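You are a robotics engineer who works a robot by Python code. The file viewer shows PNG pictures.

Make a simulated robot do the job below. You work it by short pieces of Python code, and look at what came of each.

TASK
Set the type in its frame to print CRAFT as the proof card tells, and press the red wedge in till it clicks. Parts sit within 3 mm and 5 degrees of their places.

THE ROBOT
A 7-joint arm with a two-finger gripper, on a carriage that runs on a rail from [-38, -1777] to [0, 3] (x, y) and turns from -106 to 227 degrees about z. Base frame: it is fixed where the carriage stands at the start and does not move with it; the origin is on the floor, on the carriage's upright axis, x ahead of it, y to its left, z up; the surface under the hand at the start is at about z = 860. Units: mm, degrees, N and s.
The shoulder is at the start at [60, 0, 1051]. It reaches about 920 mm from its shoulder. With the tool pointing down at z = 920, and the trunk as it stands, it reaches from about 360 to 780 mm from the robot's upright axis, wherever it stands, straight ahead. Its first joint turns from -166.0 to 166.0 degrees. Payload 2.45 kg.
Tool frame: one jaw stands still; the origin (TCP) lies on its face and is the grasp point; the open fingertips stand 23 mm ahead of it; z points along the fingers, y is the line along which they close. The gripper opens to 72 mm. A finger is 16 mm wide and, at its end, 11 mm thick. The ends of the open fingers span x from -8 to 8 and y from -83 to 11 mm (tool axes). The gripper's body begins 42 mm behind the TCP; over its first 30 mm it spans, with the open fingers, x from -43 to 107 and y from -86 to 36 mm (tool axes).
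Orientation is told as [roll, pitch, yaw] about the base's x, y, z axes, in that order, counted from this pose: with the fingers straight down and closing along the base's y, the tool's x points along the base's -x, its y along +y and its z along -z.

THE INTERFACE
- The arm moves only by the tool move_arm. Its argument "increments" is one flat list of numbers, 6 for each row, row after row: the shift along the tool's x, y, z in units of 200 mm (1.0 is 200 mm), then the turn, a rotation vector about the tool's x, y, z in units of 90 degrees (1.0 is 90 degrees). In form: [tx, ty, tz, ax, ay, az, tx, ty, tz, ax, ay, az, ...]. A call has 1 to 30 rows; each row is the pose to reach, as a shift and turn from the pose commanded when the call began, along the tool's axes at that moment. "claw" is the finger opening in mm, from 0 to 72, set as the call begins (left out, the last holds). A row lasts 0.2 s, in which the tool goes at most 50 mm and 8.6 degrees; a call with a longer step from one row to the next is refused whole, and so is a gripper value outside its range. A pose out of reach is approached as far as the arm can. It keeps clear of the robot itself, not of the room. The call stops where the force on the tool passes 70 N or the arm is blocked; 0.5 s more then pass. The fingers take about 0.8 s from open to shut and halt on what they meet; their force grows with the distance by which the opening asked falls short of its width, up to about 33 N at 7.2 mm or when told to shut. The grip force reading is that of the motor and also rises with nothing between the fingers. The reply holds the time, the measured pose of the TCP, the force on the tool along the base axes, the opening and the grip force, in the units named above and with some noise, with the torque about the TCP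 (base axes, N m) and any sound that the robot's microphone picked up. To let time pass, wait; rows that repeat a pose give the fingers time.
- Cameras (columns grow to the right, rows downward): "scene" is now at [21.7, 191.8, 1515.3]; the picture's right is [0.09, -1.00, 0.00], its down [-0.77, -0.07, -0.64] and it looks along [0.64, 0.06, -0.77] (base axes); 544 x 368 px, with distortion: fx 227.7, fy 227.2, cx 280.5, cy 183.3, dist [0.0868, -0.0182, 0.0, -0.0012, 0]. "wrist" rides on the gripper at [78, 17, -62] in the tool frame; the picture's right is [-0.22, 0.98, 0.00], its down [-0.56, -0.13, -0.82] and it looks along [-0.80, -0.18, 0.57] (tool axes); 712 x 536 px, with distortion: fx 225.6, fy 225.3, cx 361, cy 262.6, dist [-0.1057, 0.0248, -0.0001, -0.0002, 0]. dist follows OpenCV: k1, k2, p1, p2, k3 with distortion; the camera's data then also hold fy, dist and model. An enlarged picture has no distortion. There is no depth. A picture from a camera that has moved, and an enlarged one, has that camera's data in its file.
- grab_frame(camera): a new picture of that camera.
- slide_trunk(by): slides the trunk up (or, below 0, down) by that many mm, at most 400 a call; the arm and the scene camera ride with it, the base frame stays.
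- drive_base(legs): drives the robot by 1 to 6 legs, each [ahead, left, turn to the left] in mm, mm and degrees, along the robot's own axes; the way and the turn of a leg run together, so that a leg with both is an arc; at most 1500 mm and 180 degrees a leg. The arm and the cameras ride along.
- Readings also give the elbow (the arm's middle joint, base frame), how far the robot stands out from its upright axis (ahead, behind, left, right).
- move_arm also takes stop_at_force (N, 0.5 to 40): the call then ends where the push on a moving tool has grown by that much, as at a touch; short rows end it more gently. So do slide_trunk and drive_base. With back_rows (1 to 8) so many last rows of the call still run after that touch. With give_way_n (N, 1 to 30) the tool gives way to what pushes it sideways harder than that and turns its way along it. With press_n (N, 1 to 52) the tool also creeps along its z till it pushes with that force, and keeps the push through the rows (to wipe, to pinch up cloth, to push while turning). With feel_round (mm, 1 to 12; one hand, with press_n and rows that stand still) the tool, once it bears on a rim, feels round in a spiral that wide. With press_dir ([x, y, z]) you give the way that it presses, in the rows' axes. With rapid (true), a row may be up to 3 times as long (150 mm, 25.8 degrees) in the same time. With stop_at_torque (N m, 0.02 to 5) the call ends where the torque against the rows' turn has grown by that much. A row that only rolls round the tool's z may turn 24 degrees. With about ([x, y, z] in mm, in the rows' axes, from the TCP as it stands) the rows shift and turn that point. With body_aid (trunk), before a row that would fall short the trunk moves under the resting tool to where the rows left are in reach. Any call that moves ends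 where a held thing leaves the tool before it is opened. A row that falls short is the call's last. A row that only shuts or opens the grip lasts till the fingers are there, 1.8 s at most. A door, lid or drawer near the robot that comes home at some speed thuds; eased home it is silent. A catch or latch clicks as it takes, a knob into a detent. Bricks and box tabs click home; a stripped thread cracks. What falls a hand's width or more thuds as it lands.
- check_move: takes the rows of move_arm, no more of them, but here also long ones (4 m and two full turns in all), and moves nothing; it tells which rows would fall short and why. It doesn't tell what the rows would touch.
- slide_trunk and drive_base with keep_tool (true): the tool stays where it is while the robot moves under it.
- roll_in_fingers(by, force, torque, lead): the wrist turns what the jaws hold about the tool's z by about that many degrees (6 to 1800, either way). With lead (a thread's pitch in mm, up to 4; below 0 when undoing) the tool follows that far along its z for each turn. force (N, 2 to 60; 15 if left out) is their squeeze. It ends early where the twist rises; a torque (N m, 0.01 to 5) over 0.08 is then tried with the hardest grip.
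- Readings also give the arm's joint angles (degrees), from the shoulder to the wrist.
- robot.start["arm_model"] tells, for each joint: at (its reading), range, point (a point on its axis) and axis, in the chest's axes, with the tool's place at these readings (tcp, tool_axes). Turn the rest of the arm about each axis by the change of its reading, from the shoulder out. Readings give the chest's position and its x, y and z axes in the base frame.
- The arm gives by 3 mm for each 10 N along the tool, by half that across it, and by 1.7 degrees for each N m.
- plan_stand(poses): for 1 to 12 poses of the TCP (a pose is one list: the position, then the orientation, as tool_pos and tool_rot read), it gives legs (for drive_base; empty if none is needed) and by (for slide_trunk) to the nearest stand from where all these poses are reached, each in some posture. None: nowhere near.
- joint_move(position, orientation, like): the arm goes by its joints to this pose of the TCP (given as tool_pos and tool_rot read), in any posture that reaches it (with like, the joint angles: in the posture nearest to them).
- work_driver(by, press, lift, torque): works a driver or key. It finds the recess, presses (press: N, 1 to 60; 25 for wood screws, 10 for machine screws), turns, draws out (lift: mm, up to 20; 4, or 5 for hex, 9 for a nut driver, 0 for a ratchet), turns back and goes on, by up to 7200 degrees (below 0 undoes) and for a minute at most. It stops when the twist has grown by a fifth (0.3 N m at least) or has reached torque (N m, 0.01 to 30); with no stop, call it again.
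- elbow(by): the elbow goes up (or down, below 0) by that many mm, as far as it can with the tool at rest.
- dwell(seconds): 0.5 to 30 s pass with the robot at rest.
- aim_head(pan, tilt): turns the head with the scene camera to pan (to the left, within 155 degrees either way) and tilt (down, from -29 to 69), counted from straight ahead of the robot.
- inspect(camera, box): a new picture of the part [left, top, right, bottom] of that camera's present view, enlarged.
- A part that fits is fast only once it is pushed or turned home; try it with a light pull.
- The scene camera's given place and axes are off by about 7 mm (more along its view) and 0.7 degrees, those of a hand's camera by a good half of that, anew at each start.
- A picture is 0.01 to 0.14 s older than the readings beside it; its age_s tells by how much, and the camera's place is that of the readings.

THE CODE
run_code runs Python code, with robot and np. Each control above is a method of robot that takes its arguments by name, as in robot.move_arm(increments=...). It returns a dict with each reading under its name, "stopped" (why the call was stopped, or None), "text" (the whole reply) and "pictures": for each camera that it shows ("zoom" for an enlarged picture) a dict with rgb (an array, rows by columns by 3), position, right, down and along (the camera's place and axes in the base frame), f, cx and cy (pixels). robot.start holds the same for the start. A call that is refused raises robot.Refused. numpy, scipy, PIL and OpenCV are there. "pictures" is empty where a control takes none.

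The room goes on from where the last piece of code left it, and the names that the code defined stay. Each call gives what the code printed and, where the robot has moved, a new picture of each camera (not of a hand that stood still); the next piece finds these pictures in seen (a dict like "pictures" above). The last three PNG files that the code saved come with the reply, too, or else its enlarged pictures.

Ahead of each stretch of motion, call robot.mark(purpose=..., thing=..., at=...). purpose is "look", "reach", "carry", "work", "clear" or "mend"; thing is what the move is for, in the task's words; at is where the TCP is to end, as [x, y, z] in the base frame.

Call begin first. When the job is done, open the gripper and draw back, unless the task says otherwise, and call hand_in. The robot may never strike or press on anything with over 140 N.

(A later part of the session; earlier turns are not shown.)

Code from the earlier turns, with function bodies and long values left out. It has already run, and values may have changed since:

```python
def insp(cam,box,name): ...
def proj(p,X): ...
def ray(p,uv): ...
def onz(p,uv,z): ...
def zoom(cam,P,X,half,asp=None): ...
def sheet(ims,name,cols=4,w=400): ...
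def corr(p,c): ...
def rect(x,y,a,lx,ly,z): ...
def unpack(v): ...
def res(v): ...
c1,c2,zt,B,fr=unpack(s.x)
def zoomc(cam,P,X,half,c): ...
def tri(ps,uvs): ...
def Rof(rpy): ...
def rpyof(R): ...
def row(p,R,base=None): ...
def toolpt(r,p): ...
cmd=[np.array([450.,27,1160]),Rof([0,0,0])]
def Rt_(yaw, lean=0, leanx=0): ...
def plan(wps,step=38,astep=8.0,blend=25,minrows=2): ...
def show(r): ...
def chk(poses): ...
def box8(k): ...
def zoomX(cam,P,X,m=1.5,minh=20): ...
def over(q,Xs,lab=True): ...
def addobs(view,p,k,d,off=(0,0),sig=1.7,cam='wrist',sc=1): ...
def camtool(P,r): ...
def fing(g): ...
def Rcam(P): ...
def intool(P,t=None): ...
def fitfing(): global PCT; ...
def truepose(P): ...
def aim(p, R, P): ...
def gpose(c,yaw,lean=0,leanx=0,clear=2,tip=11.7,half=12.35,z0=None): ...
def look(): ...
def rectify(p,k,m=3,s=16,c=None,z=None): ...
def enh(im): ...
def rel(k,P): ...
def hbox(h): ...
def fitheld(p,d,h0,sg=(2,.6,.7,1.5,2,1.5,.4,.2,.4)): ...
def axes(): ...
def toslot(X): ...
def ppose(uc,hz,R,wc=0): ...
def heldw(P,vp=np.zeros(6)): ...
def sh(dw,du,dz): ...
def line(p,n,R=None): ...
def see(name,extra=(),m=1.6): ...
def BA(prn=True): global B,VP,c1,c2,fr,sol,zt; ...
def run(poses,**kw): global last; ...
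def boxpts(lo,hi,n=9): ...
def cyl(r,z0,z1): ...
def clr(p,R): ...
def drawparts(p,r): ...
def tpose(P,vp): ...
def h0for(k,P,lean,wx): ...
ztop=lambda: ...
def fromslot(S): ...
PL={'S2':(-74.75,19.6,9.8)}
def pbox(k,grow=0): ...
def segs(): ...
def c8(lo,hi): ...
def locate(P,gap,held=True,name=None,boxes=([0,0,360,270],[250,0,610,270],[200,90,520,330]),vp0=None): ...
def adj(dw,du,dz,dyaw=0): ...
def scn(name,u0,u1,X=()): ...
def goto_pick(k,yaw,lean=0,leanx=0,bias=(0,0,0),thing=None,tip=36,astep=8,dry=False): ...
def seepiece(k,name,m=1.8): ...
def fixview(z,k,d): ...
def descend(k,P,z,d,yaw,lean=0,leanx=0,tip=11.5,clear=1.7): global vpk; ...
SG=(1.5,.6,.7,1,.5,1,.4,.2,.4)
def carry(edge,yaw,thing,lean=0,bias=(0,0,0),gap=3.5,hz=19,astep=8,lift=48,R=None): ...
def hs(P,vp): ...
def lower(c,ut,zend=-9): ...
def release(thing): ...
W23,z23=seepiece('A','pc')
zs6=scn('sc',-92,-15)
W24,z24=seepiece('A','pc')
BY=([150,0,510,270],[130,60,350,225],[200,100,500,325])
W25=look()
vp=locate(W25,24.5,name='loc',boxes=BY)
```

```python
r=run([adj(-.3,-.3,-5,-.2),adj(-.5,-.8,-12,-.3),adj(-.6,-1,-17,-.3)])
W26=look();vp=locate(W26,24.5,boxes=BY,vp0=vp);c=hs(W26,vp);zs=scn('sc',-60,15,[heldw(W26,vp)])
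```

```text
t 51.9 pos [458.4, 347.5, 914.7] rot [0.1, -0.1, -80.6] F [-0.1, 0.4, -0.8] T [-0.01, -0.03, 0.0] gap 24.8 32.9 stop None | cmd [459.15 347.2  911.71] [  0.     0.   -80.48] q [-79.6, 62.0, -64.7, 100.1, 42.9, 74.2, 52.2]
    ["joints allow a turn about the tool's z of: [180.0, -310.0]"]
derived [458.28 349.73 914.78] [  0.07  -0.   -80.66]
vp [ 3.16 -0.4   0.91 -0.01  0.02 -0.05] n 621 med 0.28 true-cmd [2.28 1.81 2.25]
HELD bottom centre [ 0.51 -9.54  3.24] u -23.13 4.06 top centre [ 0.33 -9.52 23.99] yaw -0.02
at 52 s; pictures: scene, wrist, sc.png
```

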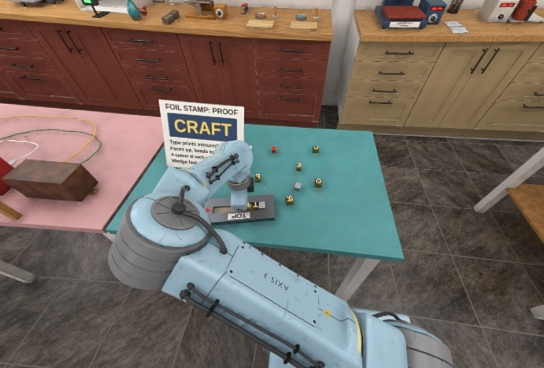

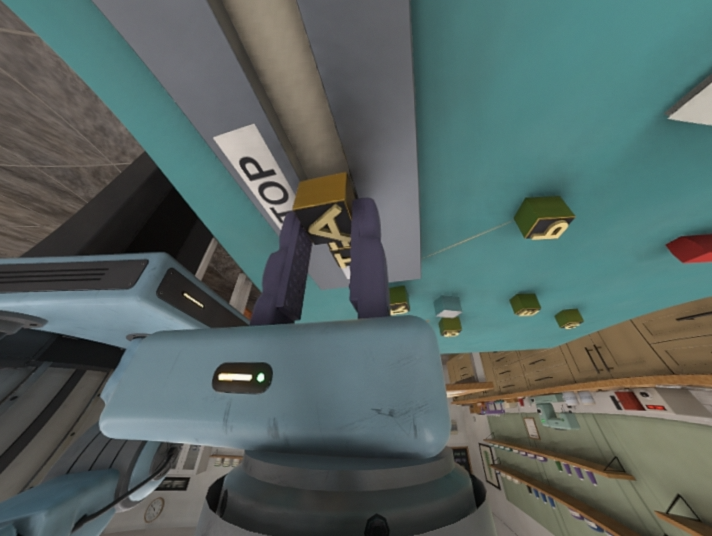

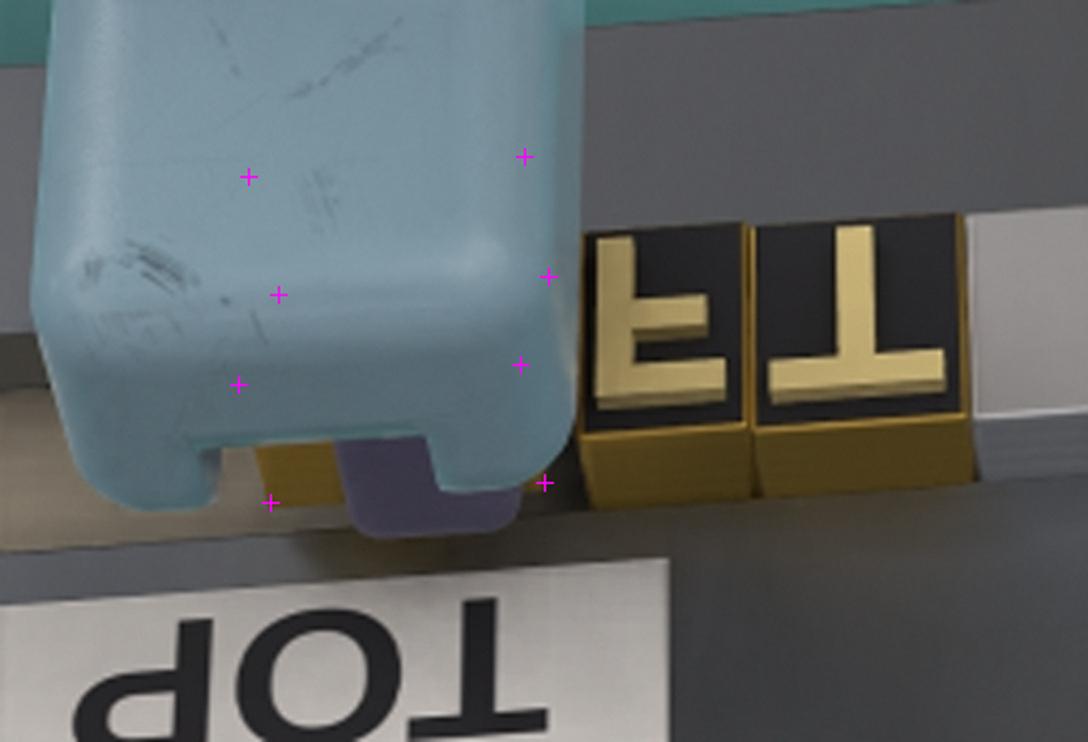

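```python
def lower(c,ut,zend=-7.8,kw=1.):
    du=ut-c[1];dz=zend-c[2];dw=-c[0]*kw
    return run([adj(dw,0,-1.2),adj(dw,du*.1,dz*.45),adj(dw,du*.6,dz*.75),adj(dw,du,dz)],stop_at_force=4)
r=lower(c,-27.3+13.6)
W27=look();vp=locate(W27,24.5,boxes=BY,vp0=vp);c=hs(W27,vp);zs=scn('sc',-60,15,[heldw(W27,vp)])
```

```text
t 53.1 pos [460.6, 344.1, 902.0] rot [0.1, 0.2, -80.5] F [-0.5, 2.9, -0.2] T [0.02, -0.05, 0.0] gap 24.8 33.1 stop None | cmd [459.36 343.01 900.67] [  0.     0.   -80.48] q [-79.0, 62.7, -63.9, 100.7, 44.5, 72.9, 51.3]
    ["joints allow a turn about the tool's z of: [180.0, -320.0]"]
derived [459.88 347.25 903.19] [  0.05   0.22 -80.54]
vp [ 2.43  0.84  1.7  -0.07 -0.01 -0.01] n 598 med 0.23 true-cmd [2.82 2.16 2.32]
HELD bottom centre [  0.58 -13.36  -7.71] u -26.96 0.24 top centre [  0.41 -13.41  13.04] yaw 0.06
at 53 s; pictures: scene, wrist, sc.png
```

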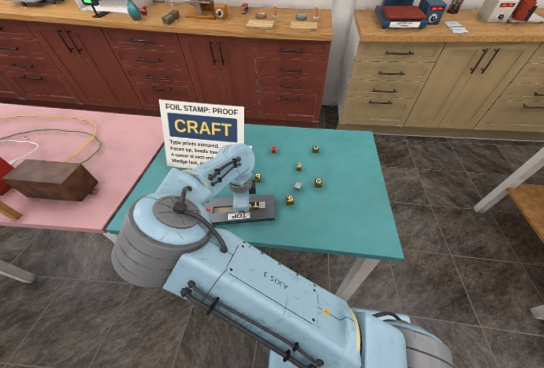

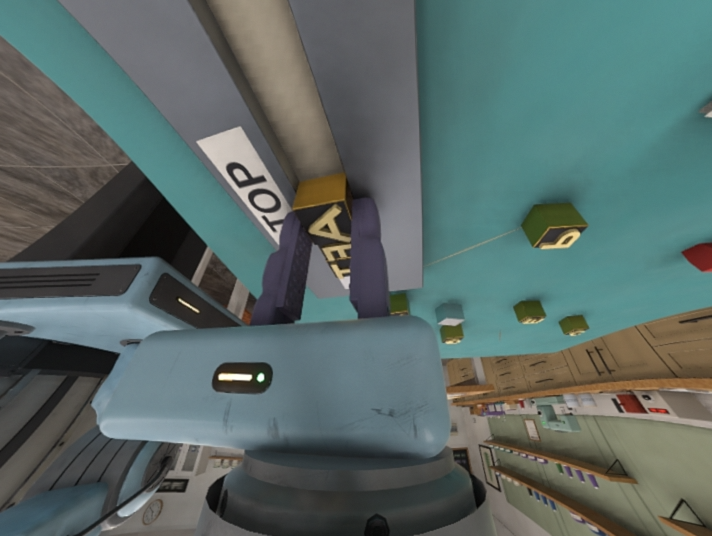

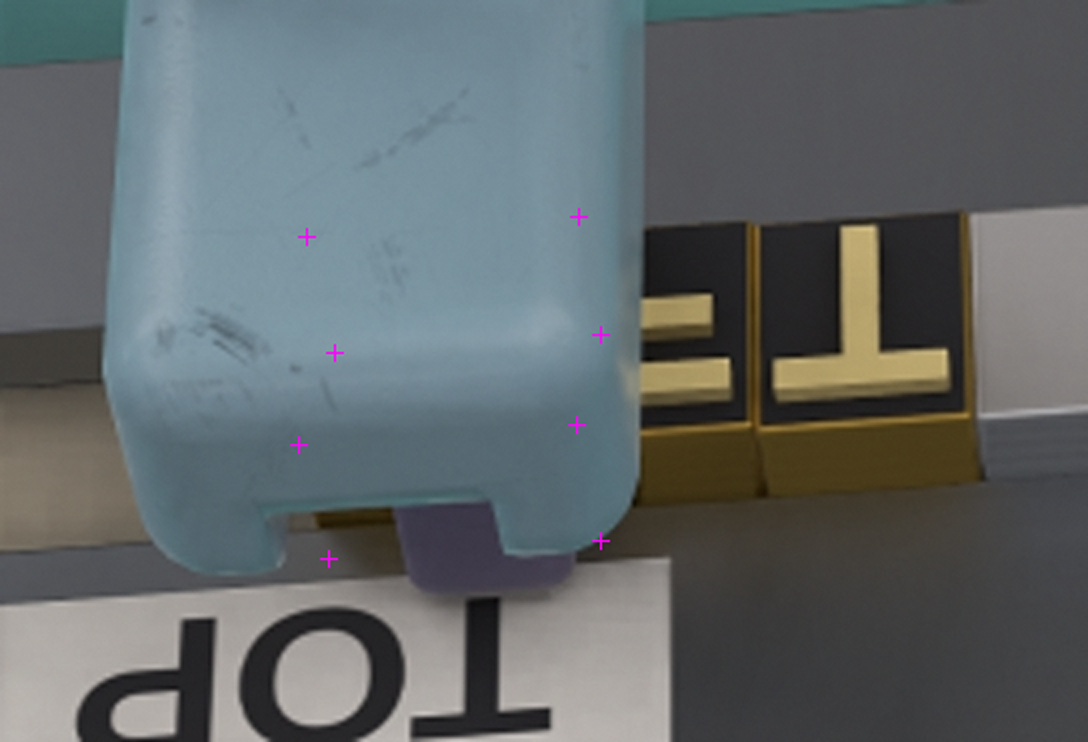

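```python
PL['A']=(-13.6,27.3,11.5)
release('type A')
goto_pick('R',B['R'][2],bias=(1.5,-1.5,1.5))
W28,z28=seepiece('R','pc')
zs=scn('sc',-118,118,[box8('O')[:4]])
```

```text
t 53.7 pos [459.9, 342.9, 902.8] rot [0.1, 0.2, -80.6] F [1.1, 0.7, -0.6] T [0.01, 0.01, 0.02] gap 37.5 0.2 stop None | cmd [459.36 343.01 900.67] [  0.     0.   -80.48] q [-78.9, 62.6, -63.9, 100.9, 44.6, 72.9, 51.2]
    ['mean force: [-0.22, 1.43, -0.47]', "joints allow a turn about the tool's z of: [180.0, -320.0]"]
17 every row is in reach 144.4
t 57.6 pos [489.4, 211.4, 918.2] rot [0.1, 0.1, 16.2] F [-0.4, -0.6, -0.3] T [-0.01, 0.02, 0.0] gap 37.5 0.0 stop None | cmd [489.36 212.13 916.16] [ 0.    0.   16.13] q [-53.4, 42.9, -38.4, 110.7, 28.1, 47.5, -38.2]
    ["joints allow a turn about the tool's z of: [300.0, -210.0]"]
elbow [255.8, 225.0, 1326.0]
derived [488.83 209.71 920.78] [ 0.09  0.07 16.1 ]
R in tool: x -14.3 9.7 y -29.4 -4.7 top z 41.4
at 58 s; pictures: scene, wrist, pc.png, sc.png
```

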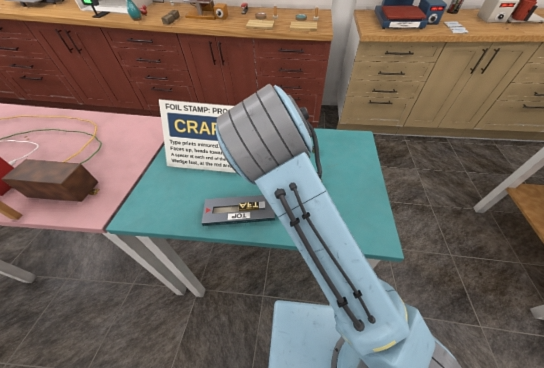

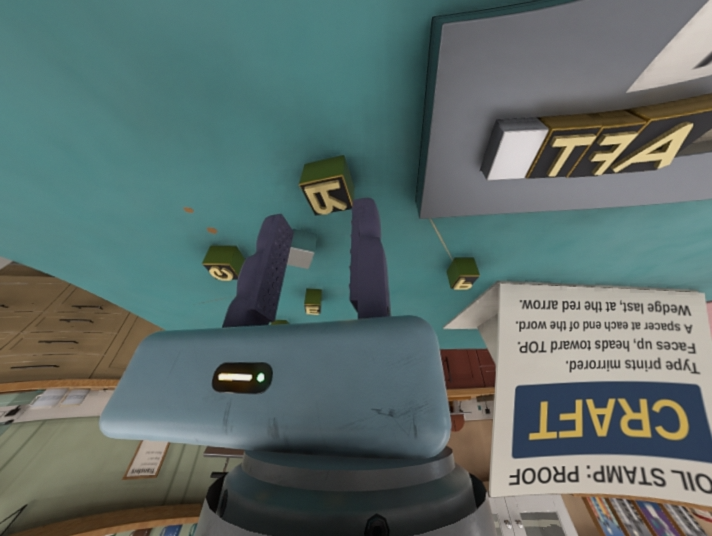

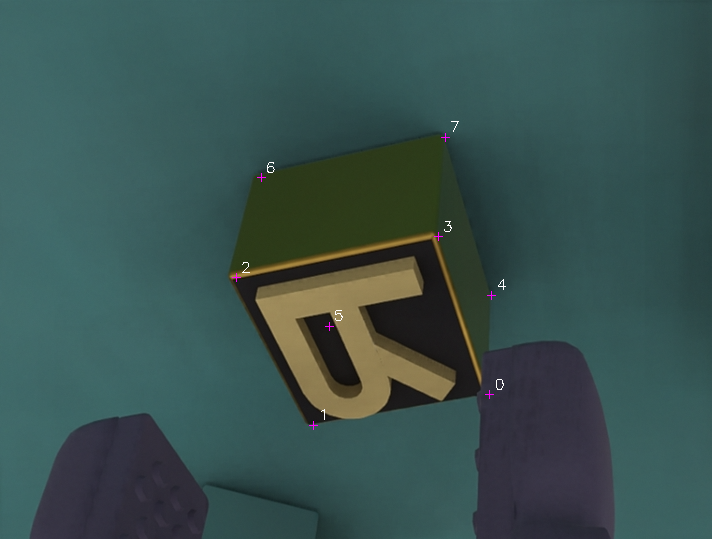

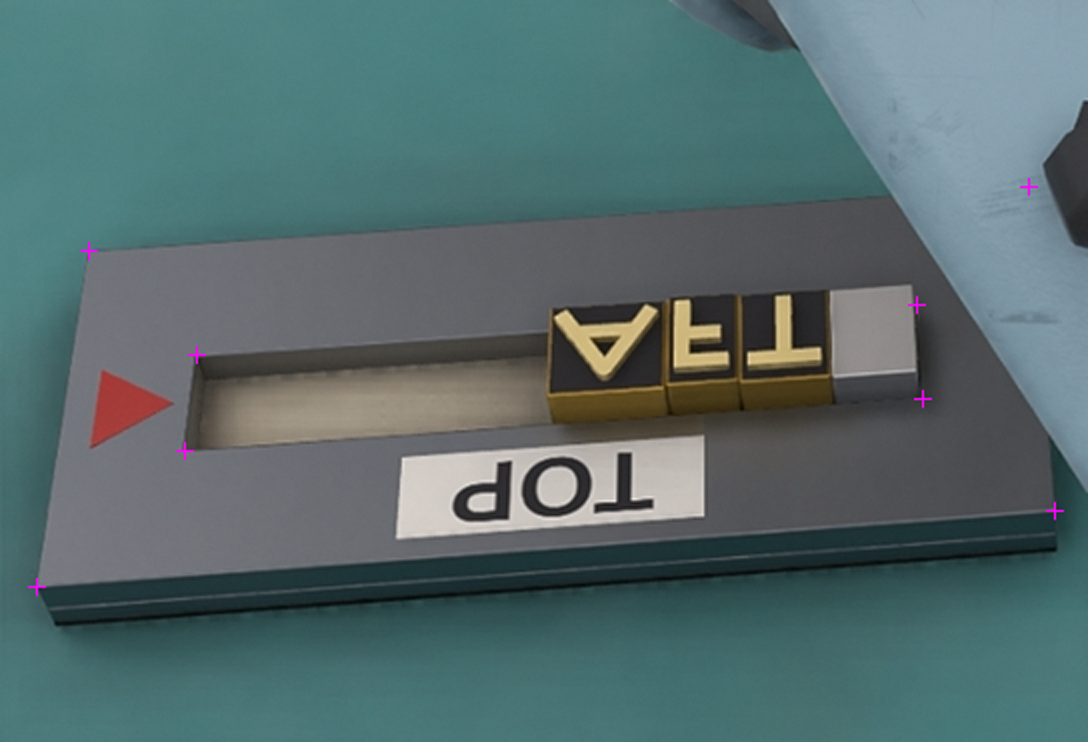

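```python
zs7=scn('sc',-40,35)
r=descend('R',W28,z28,{1:(306,426),2:(229,277),3:(435,236),6:(255,174),7:(443,130),4:(491,294)},B['R'][2],clear=2.2)
r=run([(cmd[0],cmd[1])],claw=14)
W29,z29=seepiece('R','pc')
```

```text
vp [ 0.16 -0.62  2.14 -0.02  0.01 -0.01] res [ 1.31 -0.17  0.12 -0.46 -0.28 -0.86 -0.01  0.17 -0.41  1.43 -0.67 -0.12]
true-cmd [ 0.87 -2.15  2.92]
t 58.7 pos [490.2, 210.1, 893.2] rot [0.1, 0.1, 16.1] F [-0.3, 0.2, -0.7] T [0.01, 0.0, 0.03] gap 37.5 0.0 stop None | cmd [490.73 210.24 890.24] [ 0.    0.   16.13] q [-51.5, 45.3, -35.8, 111.3, 31.7, 43.7, -39.3]
    ["joints allow a turn about the tool's z of: [290.0, -210.0]"]
t 59.5 pos [490.2, 209.8, 893.4] rot [0.1, 0.0, 16.1] F [0.5, -0.3, 0.4] T [-0.02, -0.02, 0.0] gap 24.5 33.3 stop None | cmd [490.73 210.24 890.24] [ 0.    0.   16.13] q [-51.5, 45.3, -35.8, 111.3, 31.7, 43.7, -39.3]
    ['mean force: [0.16, -0.04, 0.14]', "joints allow a turn about the tool's z of: [290.0, -210.0]"]
derived [489.22 207.58 893.07] [ 0.1   0.08 16.  ]
R in tool: x -14.5 9.5 y -27.3 -2.5 top z 13.7
at 60 s; pictures: scene, wrist, sc.png, pc.png
```

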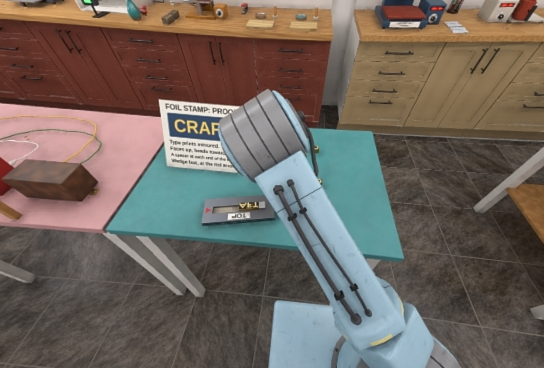

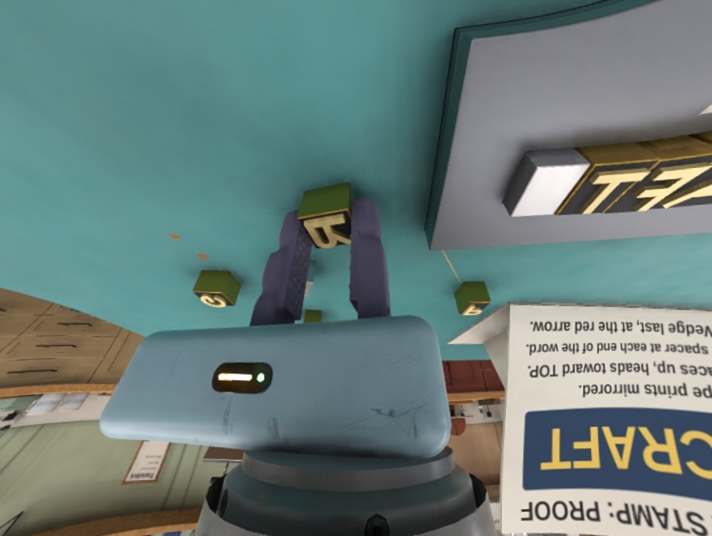

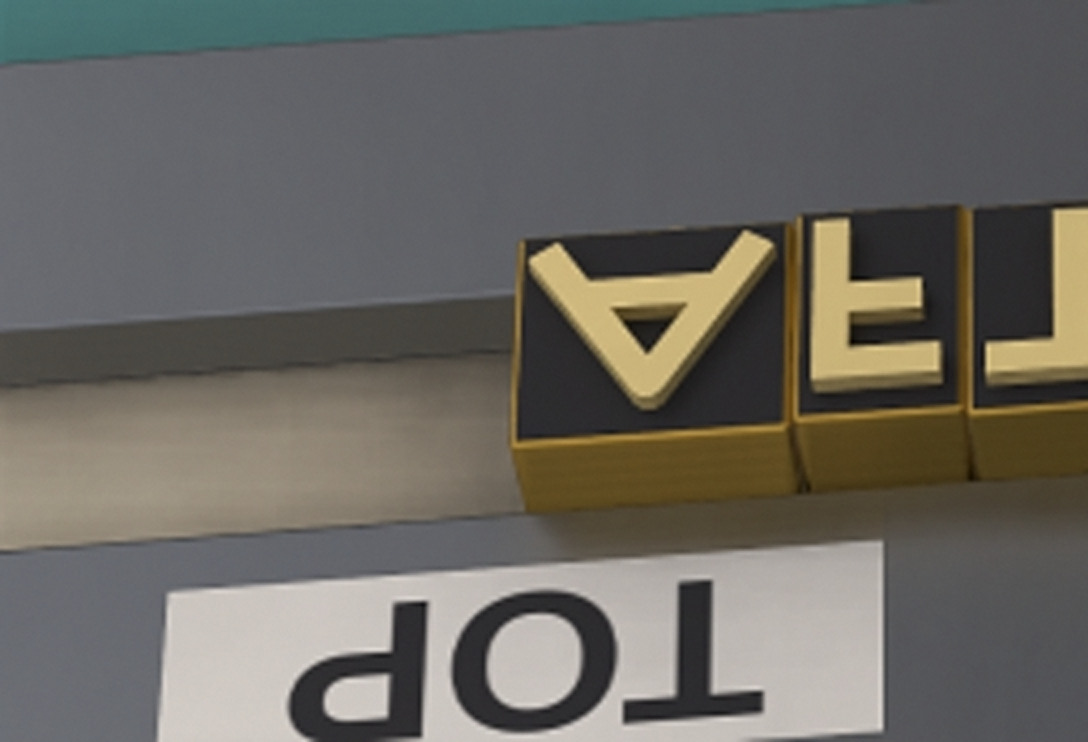

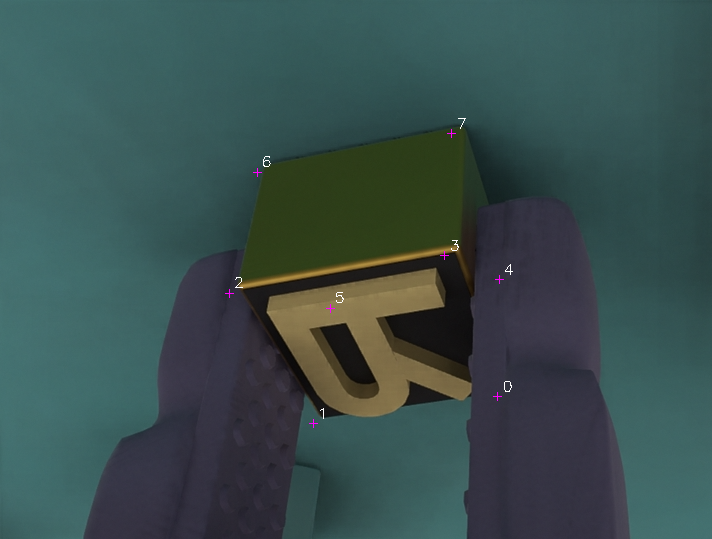

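```python
def sm(z,uv,h=0): print(toslot(onz(corr(z,c1),(np.array(uv)-.5)/2,ztop()+h)))
sm(zs7,[(524,514),(803,492),(971,481),(167,593),(883,541)]);sm(zs7,[(519,240),(510,447)],11.5)
H=fitheld(z29,{0:(322,419),1:(240,287),2:(458,246),5:(264,164),6:(464,124)},[-1,-12.9,34,0,0,0,24.5,25,20.7],sg=SG)
r=carry(0.4,fr[2]-90.3,'type R',bias=(2.5,1.2,3.5),gap=3)
W30=look();vp=locate(W30,24.5,name='loc',boxes=BY,vp0=np.array([2.5,0,0.5,0,0,0]))
```

```text
[[-13.67   0.6    0.  ]
 [-13.46 -26.98   0.  ]
 [-13.6  -43.64   0.  ]
 [-19.92  35.35   0.  ]
 [-19.94 -34.91   0.  ]]
[[ 11.46   0.27  11.5 ]
 [-13.43   0.39  11.5 ]]
held [ -1.62 -13.23  34.19   0.33   0.15  -0.17  24.23  24.92  20.68] res [ 0.54  0.16 -1.16 -0.61  0.69  0.34  0.43  0.18 -0.29 -0.02 -0.41 -0.55  0.27  0.33  0.31 -0.17 -0.67 -0.38 -0.06]
16 every row is in reach 151.1
t 63.1 pos [451.9, 376.4, 927.1] rot [0.1, -0.1, -80.4] F [-1.0, -0.6, -0.8] T [-0.01, -0.02, -0.05] gap 24.5 33.1 stop None | cmd [453.76 376.57 926.01] [  0.     0.   -80.48] q [-81.8, 62.2, -66.0, 96.4, 40.3, 77.5, 56.0]
    ["joints allow a turn about the tool's z of: [170.0, -310.0]"]
derived [452.09 378.35 927.74] [  0.23  -0.08 -80.34]
vp [ 2.1   0.27 -0.87 -0.01 -0.05 -0.07] n 623 med 0.54 true-cmd [0.35 2.22 2.47]
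HELD bottom centre [-1.85 16.81 17.94] u 4.7 28.93 top centre [-1.79 16.78 38.62] yaw 0.01
at 63 s; pictures: scene, wrist, loc.png
```

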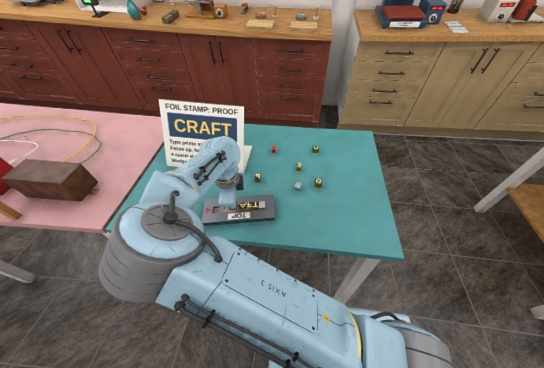

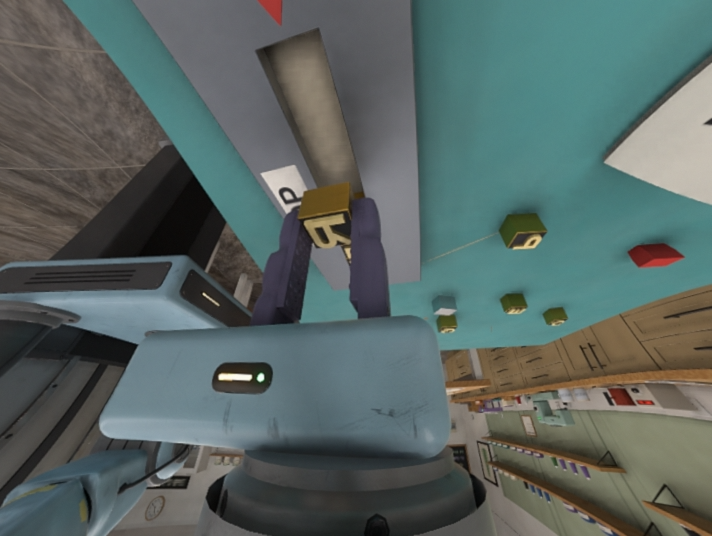

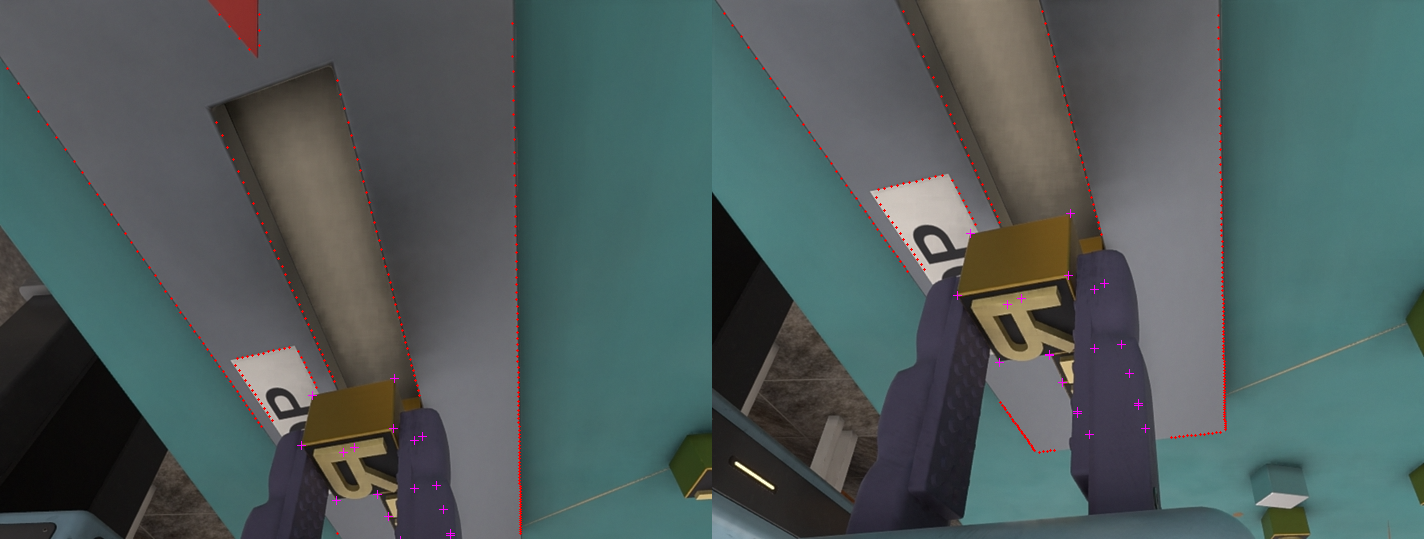

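```python
r=run([adj(.5,-.4,-4),adj(.9,-1,-10),adj(1.,-1.3,-14)])
W31=look();vp=locate(W31,24.5,name='loc',boxes=BY,vp0=vp);c=hs(W31,vp)
if abs(c[0])<.7:
    r=lower(c,0.5+12.3+.2)
    W32=look();vp=locate(W32,24.5,name='loc',boxes=BY,vp0=vp);c=hs(W32,vp);zs=scn('sc',-30,45,[heldw(W32,vp)])
```

```text
t 64.0 pos [454.8, 375.7, 914.6] rot [0.0, -0.1, -80.4] F [-0.9, -0.6, -1.5] T [-0.02, -0.02, -0.03] gap 24.5 32.9 stop None | cmd [454.97 375.46 912.01] [  0.     0.   -80.48] q [-81.0, 63.2, -65.2, 96.4, 41.7, 76.5, 55.4]
    ["joints allow a turn about the tool's z of: [170.0, -310.0]"]
derived [454.06 376.01 916.32] [  0.12  -0.19 -80.37]
vp [ 3.29 -0.83 -0.28  0.02 -0.01 -0.13] n 588 med 0.46 true-cmd [2.39 1.11 3.77]
HELD bottom centre [ 0.89 14.01  5.28] u 1.88 26.14 top centre [ 1.   14.01 25.95] yaw 0.05
at 64 s; pictures: scene, wrist, loc.png
```

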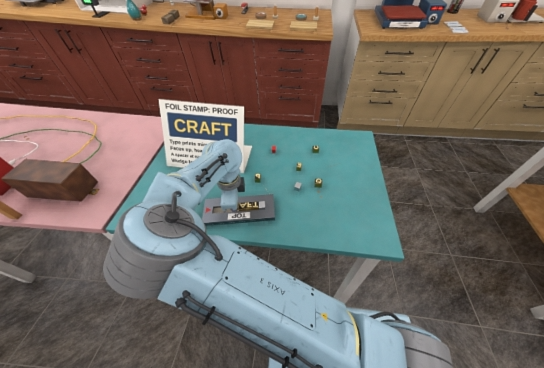

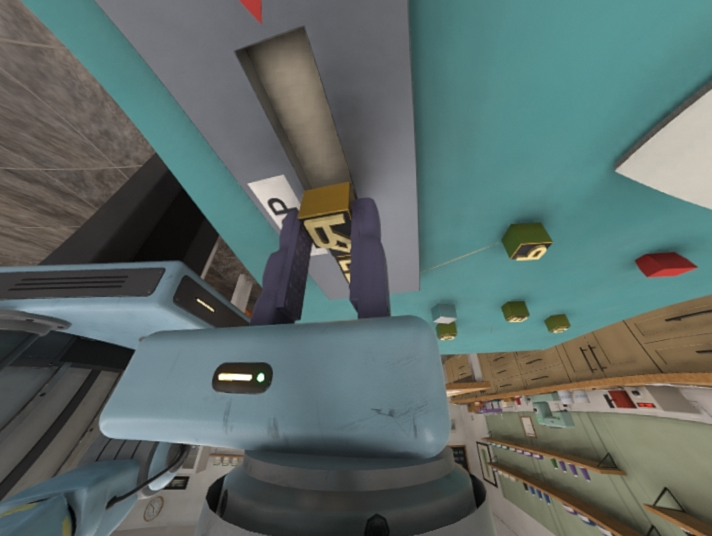

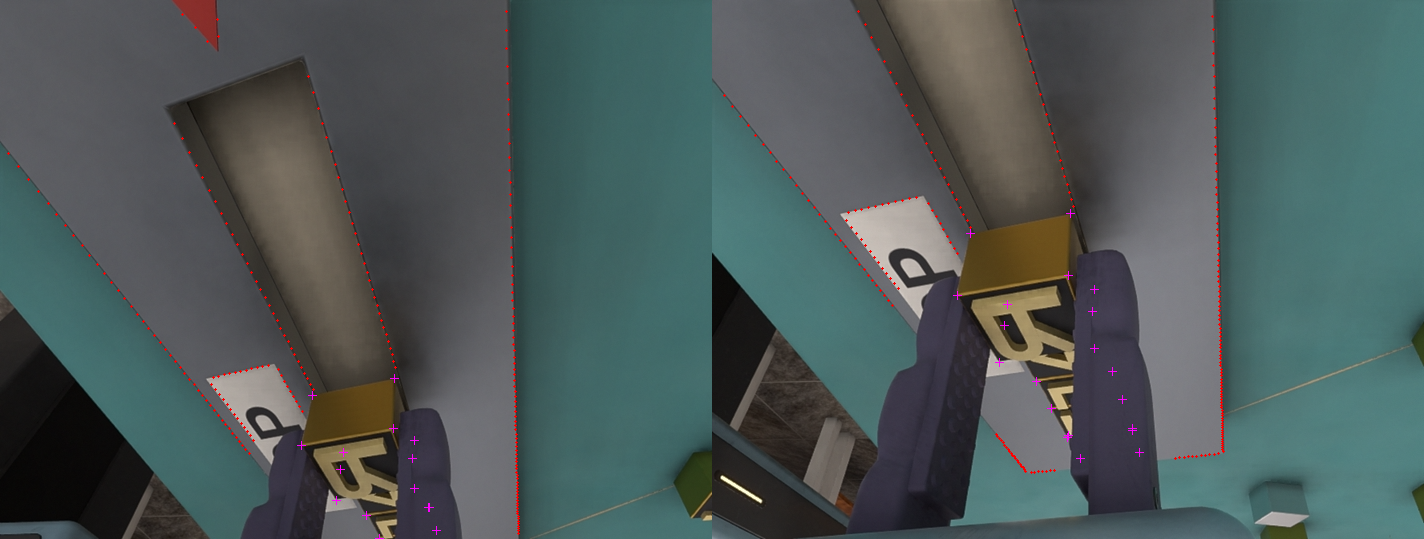

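```python
r=lower(c,0.5+12.3+.3,kw=.8)
W32=look();vp=locate(W32,24.5,name='loc',boxes=BY,vp0=vp);c=hs(W32,vp);zs=scn('sc',-30,45,[heldw(W32,vp)])
```

```text
t 65.6 pos [454.5, 377.0, 901.7] rot [0.0, -0.1, -80.4] F [0.0, -0.2, 1.4] T [0.02, 0.03, -0.03] gap 24.5 33.1 stop stopped in row 4: the force on the tool changed by as much as was asked; the commanded pose now lies on the row's line, as far along as the tool got | cmd [454.36 374.77 901.94] [  0.     0.   -80.48] q [-81.0, 64.9, -65.0, 96.7, 43.9, 76.0, 54.5]
    ["joints allow a turn about the tool's z of: [170.0, -320.0]", "stopped in row 4: the force on the tool changed by as much as was asked; the commanded pose now lies on the row's line, as far along as the tool got"]
derived [453.83 376.35 902.34] [  0.08  -0.05 -80.41]
vp [ 3.21 -0.22 -0.1  -0.06  0.02 -0.08] n 541 med 0.34 true-cmd [2.71 1.56 0.37]
HELD bottom centre [ 0.58 13.87 -8.2 ] u 1.75 25.98 top centre [ 0.69 13.84 12.48] yaw 0.0
at 66 s; pictures: scene, wrist, loc.png, sc.png
```

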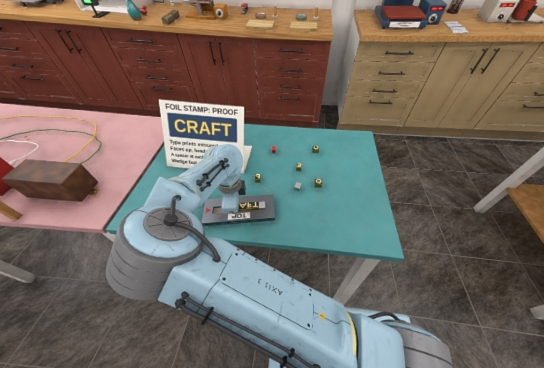

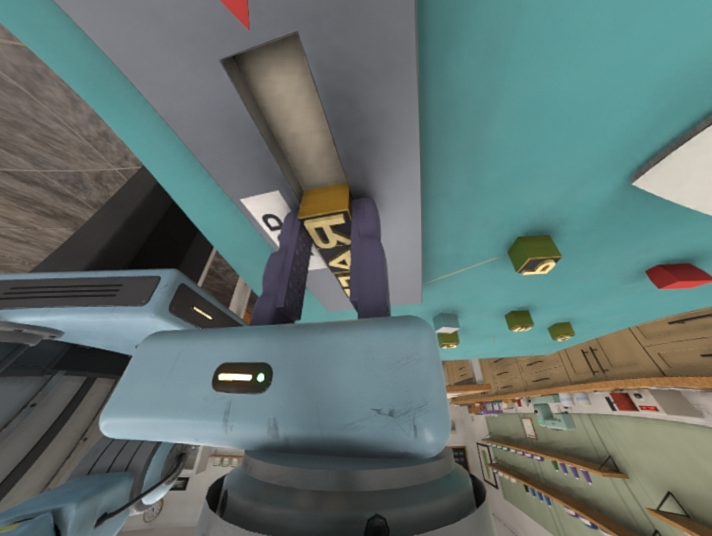

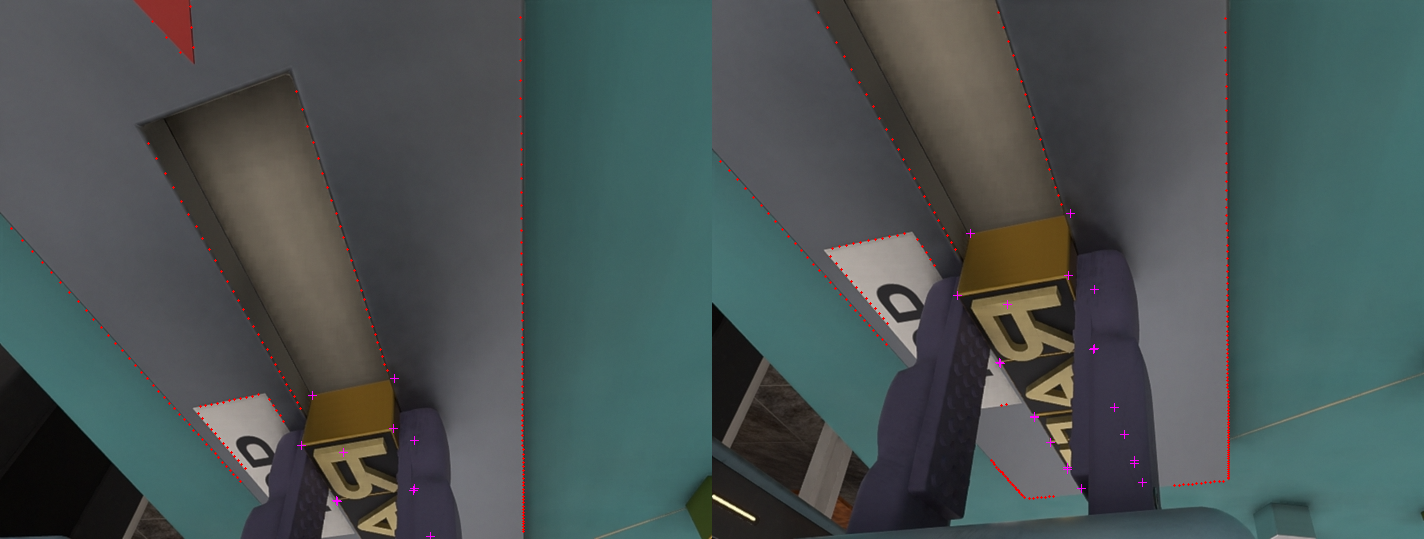

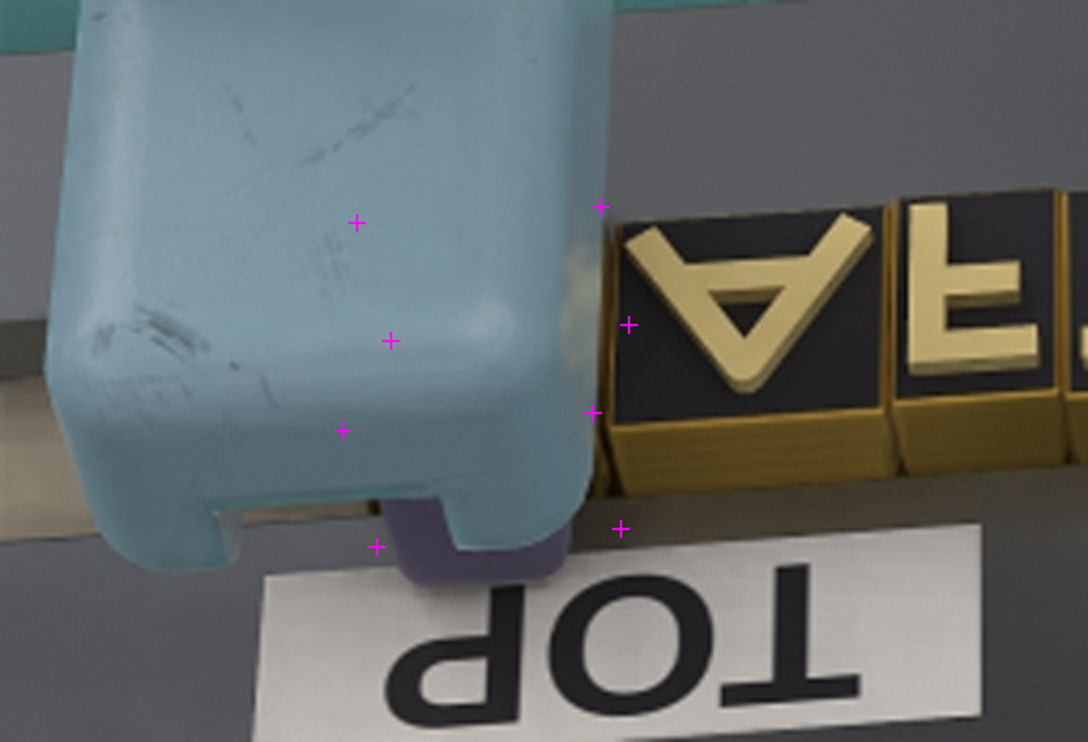

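```python
PL['R']=(13.9,24.4,11.5)
release('type R')
goto_pick('C',B['C'][2],bias=(1,-2,2))
W33,z33=seepiece('C','pc')
zs8=scn('sc',-5,92)
```

```text
t 66.2 pos [454.5, 376.9, 901.8] rot [0.0, -0.1, -80.4] F [0.5, 0.1, 0.3] T [-0.01, 0.02, 0.0] gap 38.4 0.0 stop None | cmd [454.36 374.77 901.94] [  0.     0.   -80.48] q [-80.9, 64.9, -65.0, 96.7, 43.9, 76.0, 54.5]
    ['mean force: [-0.1, -0.19, 0.17]', "joints allow a turn about the tool's z of: [170.0, -320.0]"]
16 every row is in reach 91.6
t 69.8 pos [766.0, 117.5, 915.7] rot [0.0, 0.1, 7.2] F [0.4, 0.3, 0.1] T [0.02, -0.01, -0.02] gap 38.4 0.0 stop None | cmd [765.69 119.75 915.66] [0.   0.   7.38] q [-19.1, 72.9, -36.1, 37.1, 8.2, 91.6, -36.7]
    ["joints allow a turn about the tool's z of: [230.0, -150.0]"]
elbow [442.8, 109.0, 1143.3]
derived [764.12 116.16 915.15] [0.05 0.11 7.12]
C in tool: x -14.2 8.4 y -28.7 -3.6 top z 35.8
at 70 s; pictures: scene, wrist, pc.png, sc.png
```

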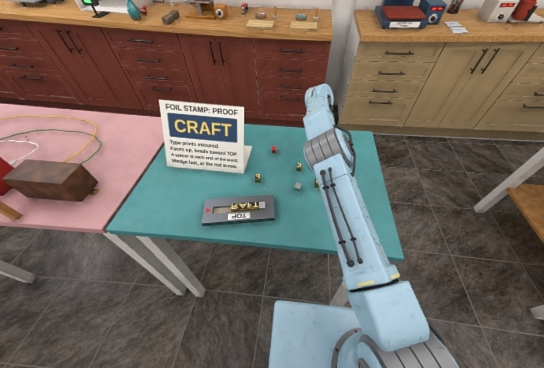

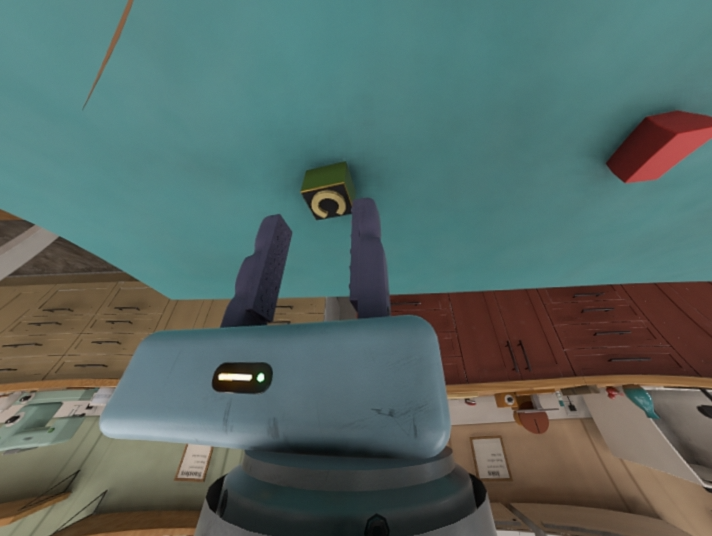

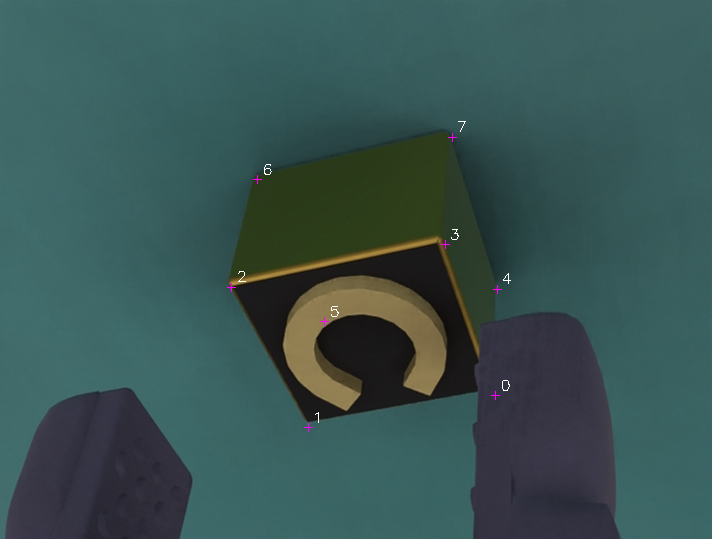

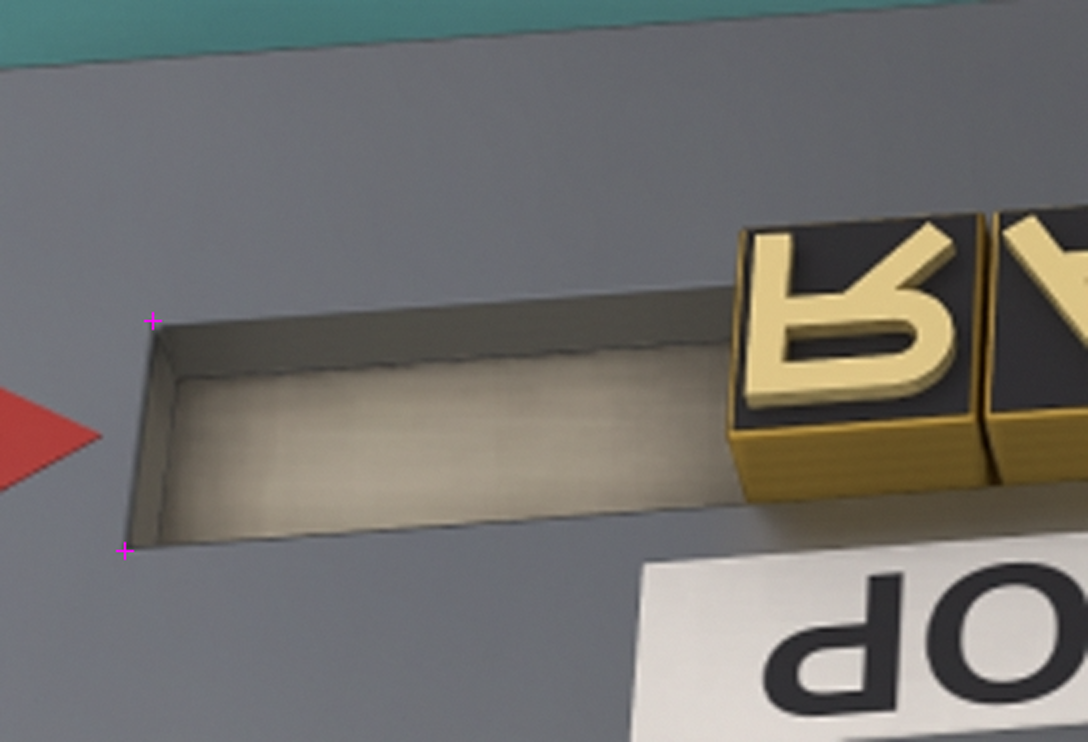

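```python
sm(zs8,[(745,504),(988,486),(998,485),(131,548)]);sm(zs8,[(740,229),(727,433)],11.5)
zW33=zoomX('wrist',W33,box8('W'),1.3)
r=descend('C',W33,z33,{1:(307,422),2:(228,286),3:(440,239),6:(256,173),7:(448,128),4:(496,287)},B['C'][2],clear=1.7,tip=11.8)
r=run([(cmd[0],cmd[1])],claw=14)
W34,z34=seepiece('C','pc')
```

```text
[[-13.55  25.53   0.  ]
 [-13.5    1.59   0.  ]
 [-13.47   0.6    0.  ]
 [-13.48  85.66   0.  ]]
[[ 11.66  25.45  11.5 ]
 [-12.8   25.44  11.5 ]]
vp [ 0.3   0.38  0.38 -0.02 -0.03  0.02] res [-0.72  0.69  0.13 -1.89  1.07  0.11 -0.9   0.7   0.61  1.74 -0.44 -1.25]
true-cmd [-1.   -3.4  -0.39]
t 71.1 pos [769.9, 117.7, 892.0] rot [0.1, 0.0, 7.2] F [-0.3, 0.3, 0.4] T [0.0, 0.02, -0.01] gap 38.4 0.0 stop None | cmd [768.1  118.03 893.84] [0.   0.   7.38] q [-18.3, 75.5, -35.6, 34.6, 8.6, 90.8, -35.6]
    ["joints allow a turn about the tool's z of: [220.0, -150.0]"]
t 71.8 pos [769.9, 117.5, 891.9] rot [-0.1, 0.0, 7.3] F [0.8, -0.1, -0.9] T [-0.05, -0.02, -0.02] gap 24.3 32.8 stop None | cmd [768.1  118.03 893.84] [0.   0.   7.38] q [-18.3, 75.5, -35.6, 34.6, 8.5, 90.8, -35.9]
    ['mean force: [-0.11, -0.03, 0.21]', "joints allow a turn about the tool's z of: [220.0, -150.0]"]
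derived [768.12 116.78 893.35] [-0.06  0.06  7.37]
C in tool: x -10.0 12.6 y -28.7 -3.7 top z 14.0
at 72 s; pictures: scene, wrist, pc.png
```

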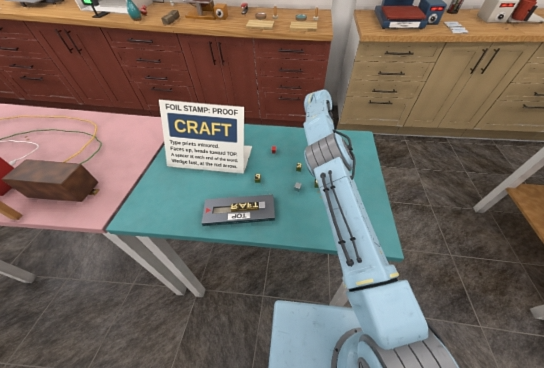

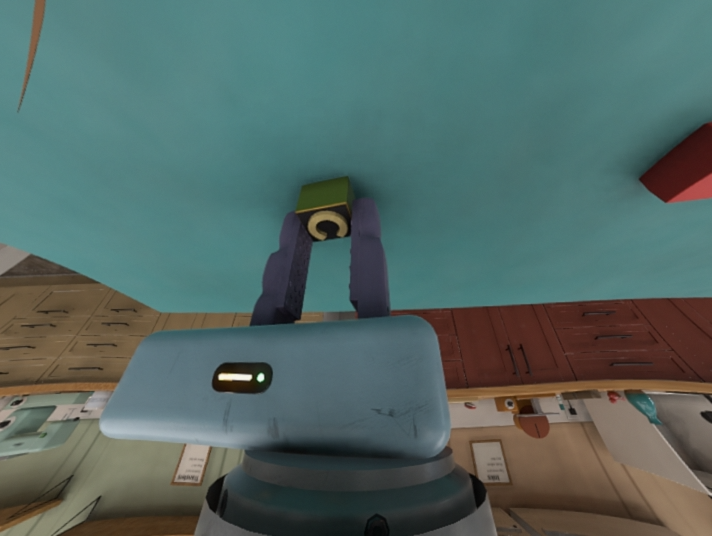

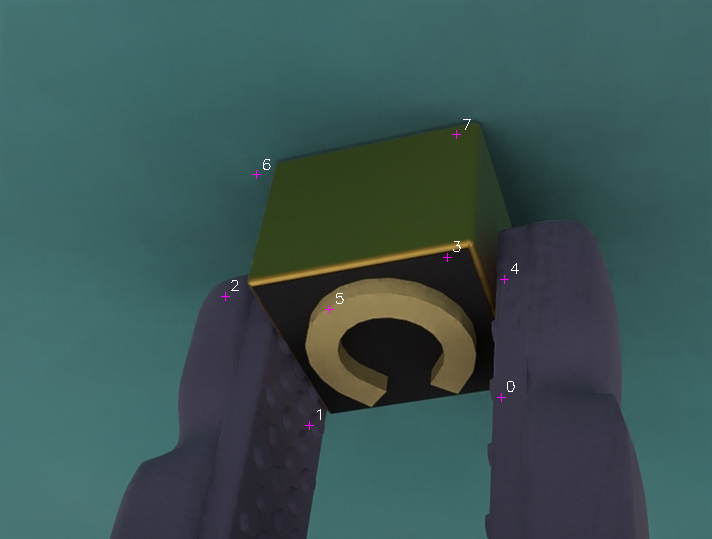

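```python
H=fitheld(z34,{0:(330,414),1:(248,284),2:(471,243),5:(276,161),6:(479,120)},[2,-12.9,34.6,0,0,0,22.8,25,20.7],sg=SG)
PL['R']=(13.5,24.1,11.5)
r=carry(25.5,fr[2]-90.4,'type C',bias=(.7,1.5,3),gap=3)
W35=look();vp=locate(W35,24.5,name='loc',boxes=BY,vp0=np.array([2.5,0,0,0,0,0]))
```

```text
held [  2.31 -13.09  34.99  -0.21   0.26  -0.28  22.57  24.92  20.68] res [ 0.11  0.39 -0.67 -0.42  0.49 -0.03  0.31  0.22 -0.14  0.04  0.21 -0.31  0.56 -0.21  0.52 -0.28 -0.57 -0.4  -0.05]
15 every row is in reach 86.9
t 75.3 pos [450.8, 395.9, 927.3] rot [0.0, -0.2, -80.6] F [-0.8, 0.1, -1.2] T [0.0, -0.03, 0.0] gap 24.3 32.5 stop None | cmd [451.92 396.26 927.31] [  0.     0.   -80.58] q [-81.8, 62.9, -65.2, 93.2, 39.4, 78.6, 59.0]
    ["joints allow a turn about the tool's z of: [170.0, -310.0]"]
derived [451.2  398.02 926.33] [  0.    -0.1  -80.75]
vp [ 2.05  1.41 -0.38  0.06  0.   -0.16] n 617 med 0.49 true-cmd [1.28 1.2  0.32]
HELD bottom centre [ 0.46 39.4  16.34] u 28.07 50.73 top centre [ 0.42 39.32 37.02] yaw -0.2
at 75 s; pictures: scene, wrist, loc.png
```

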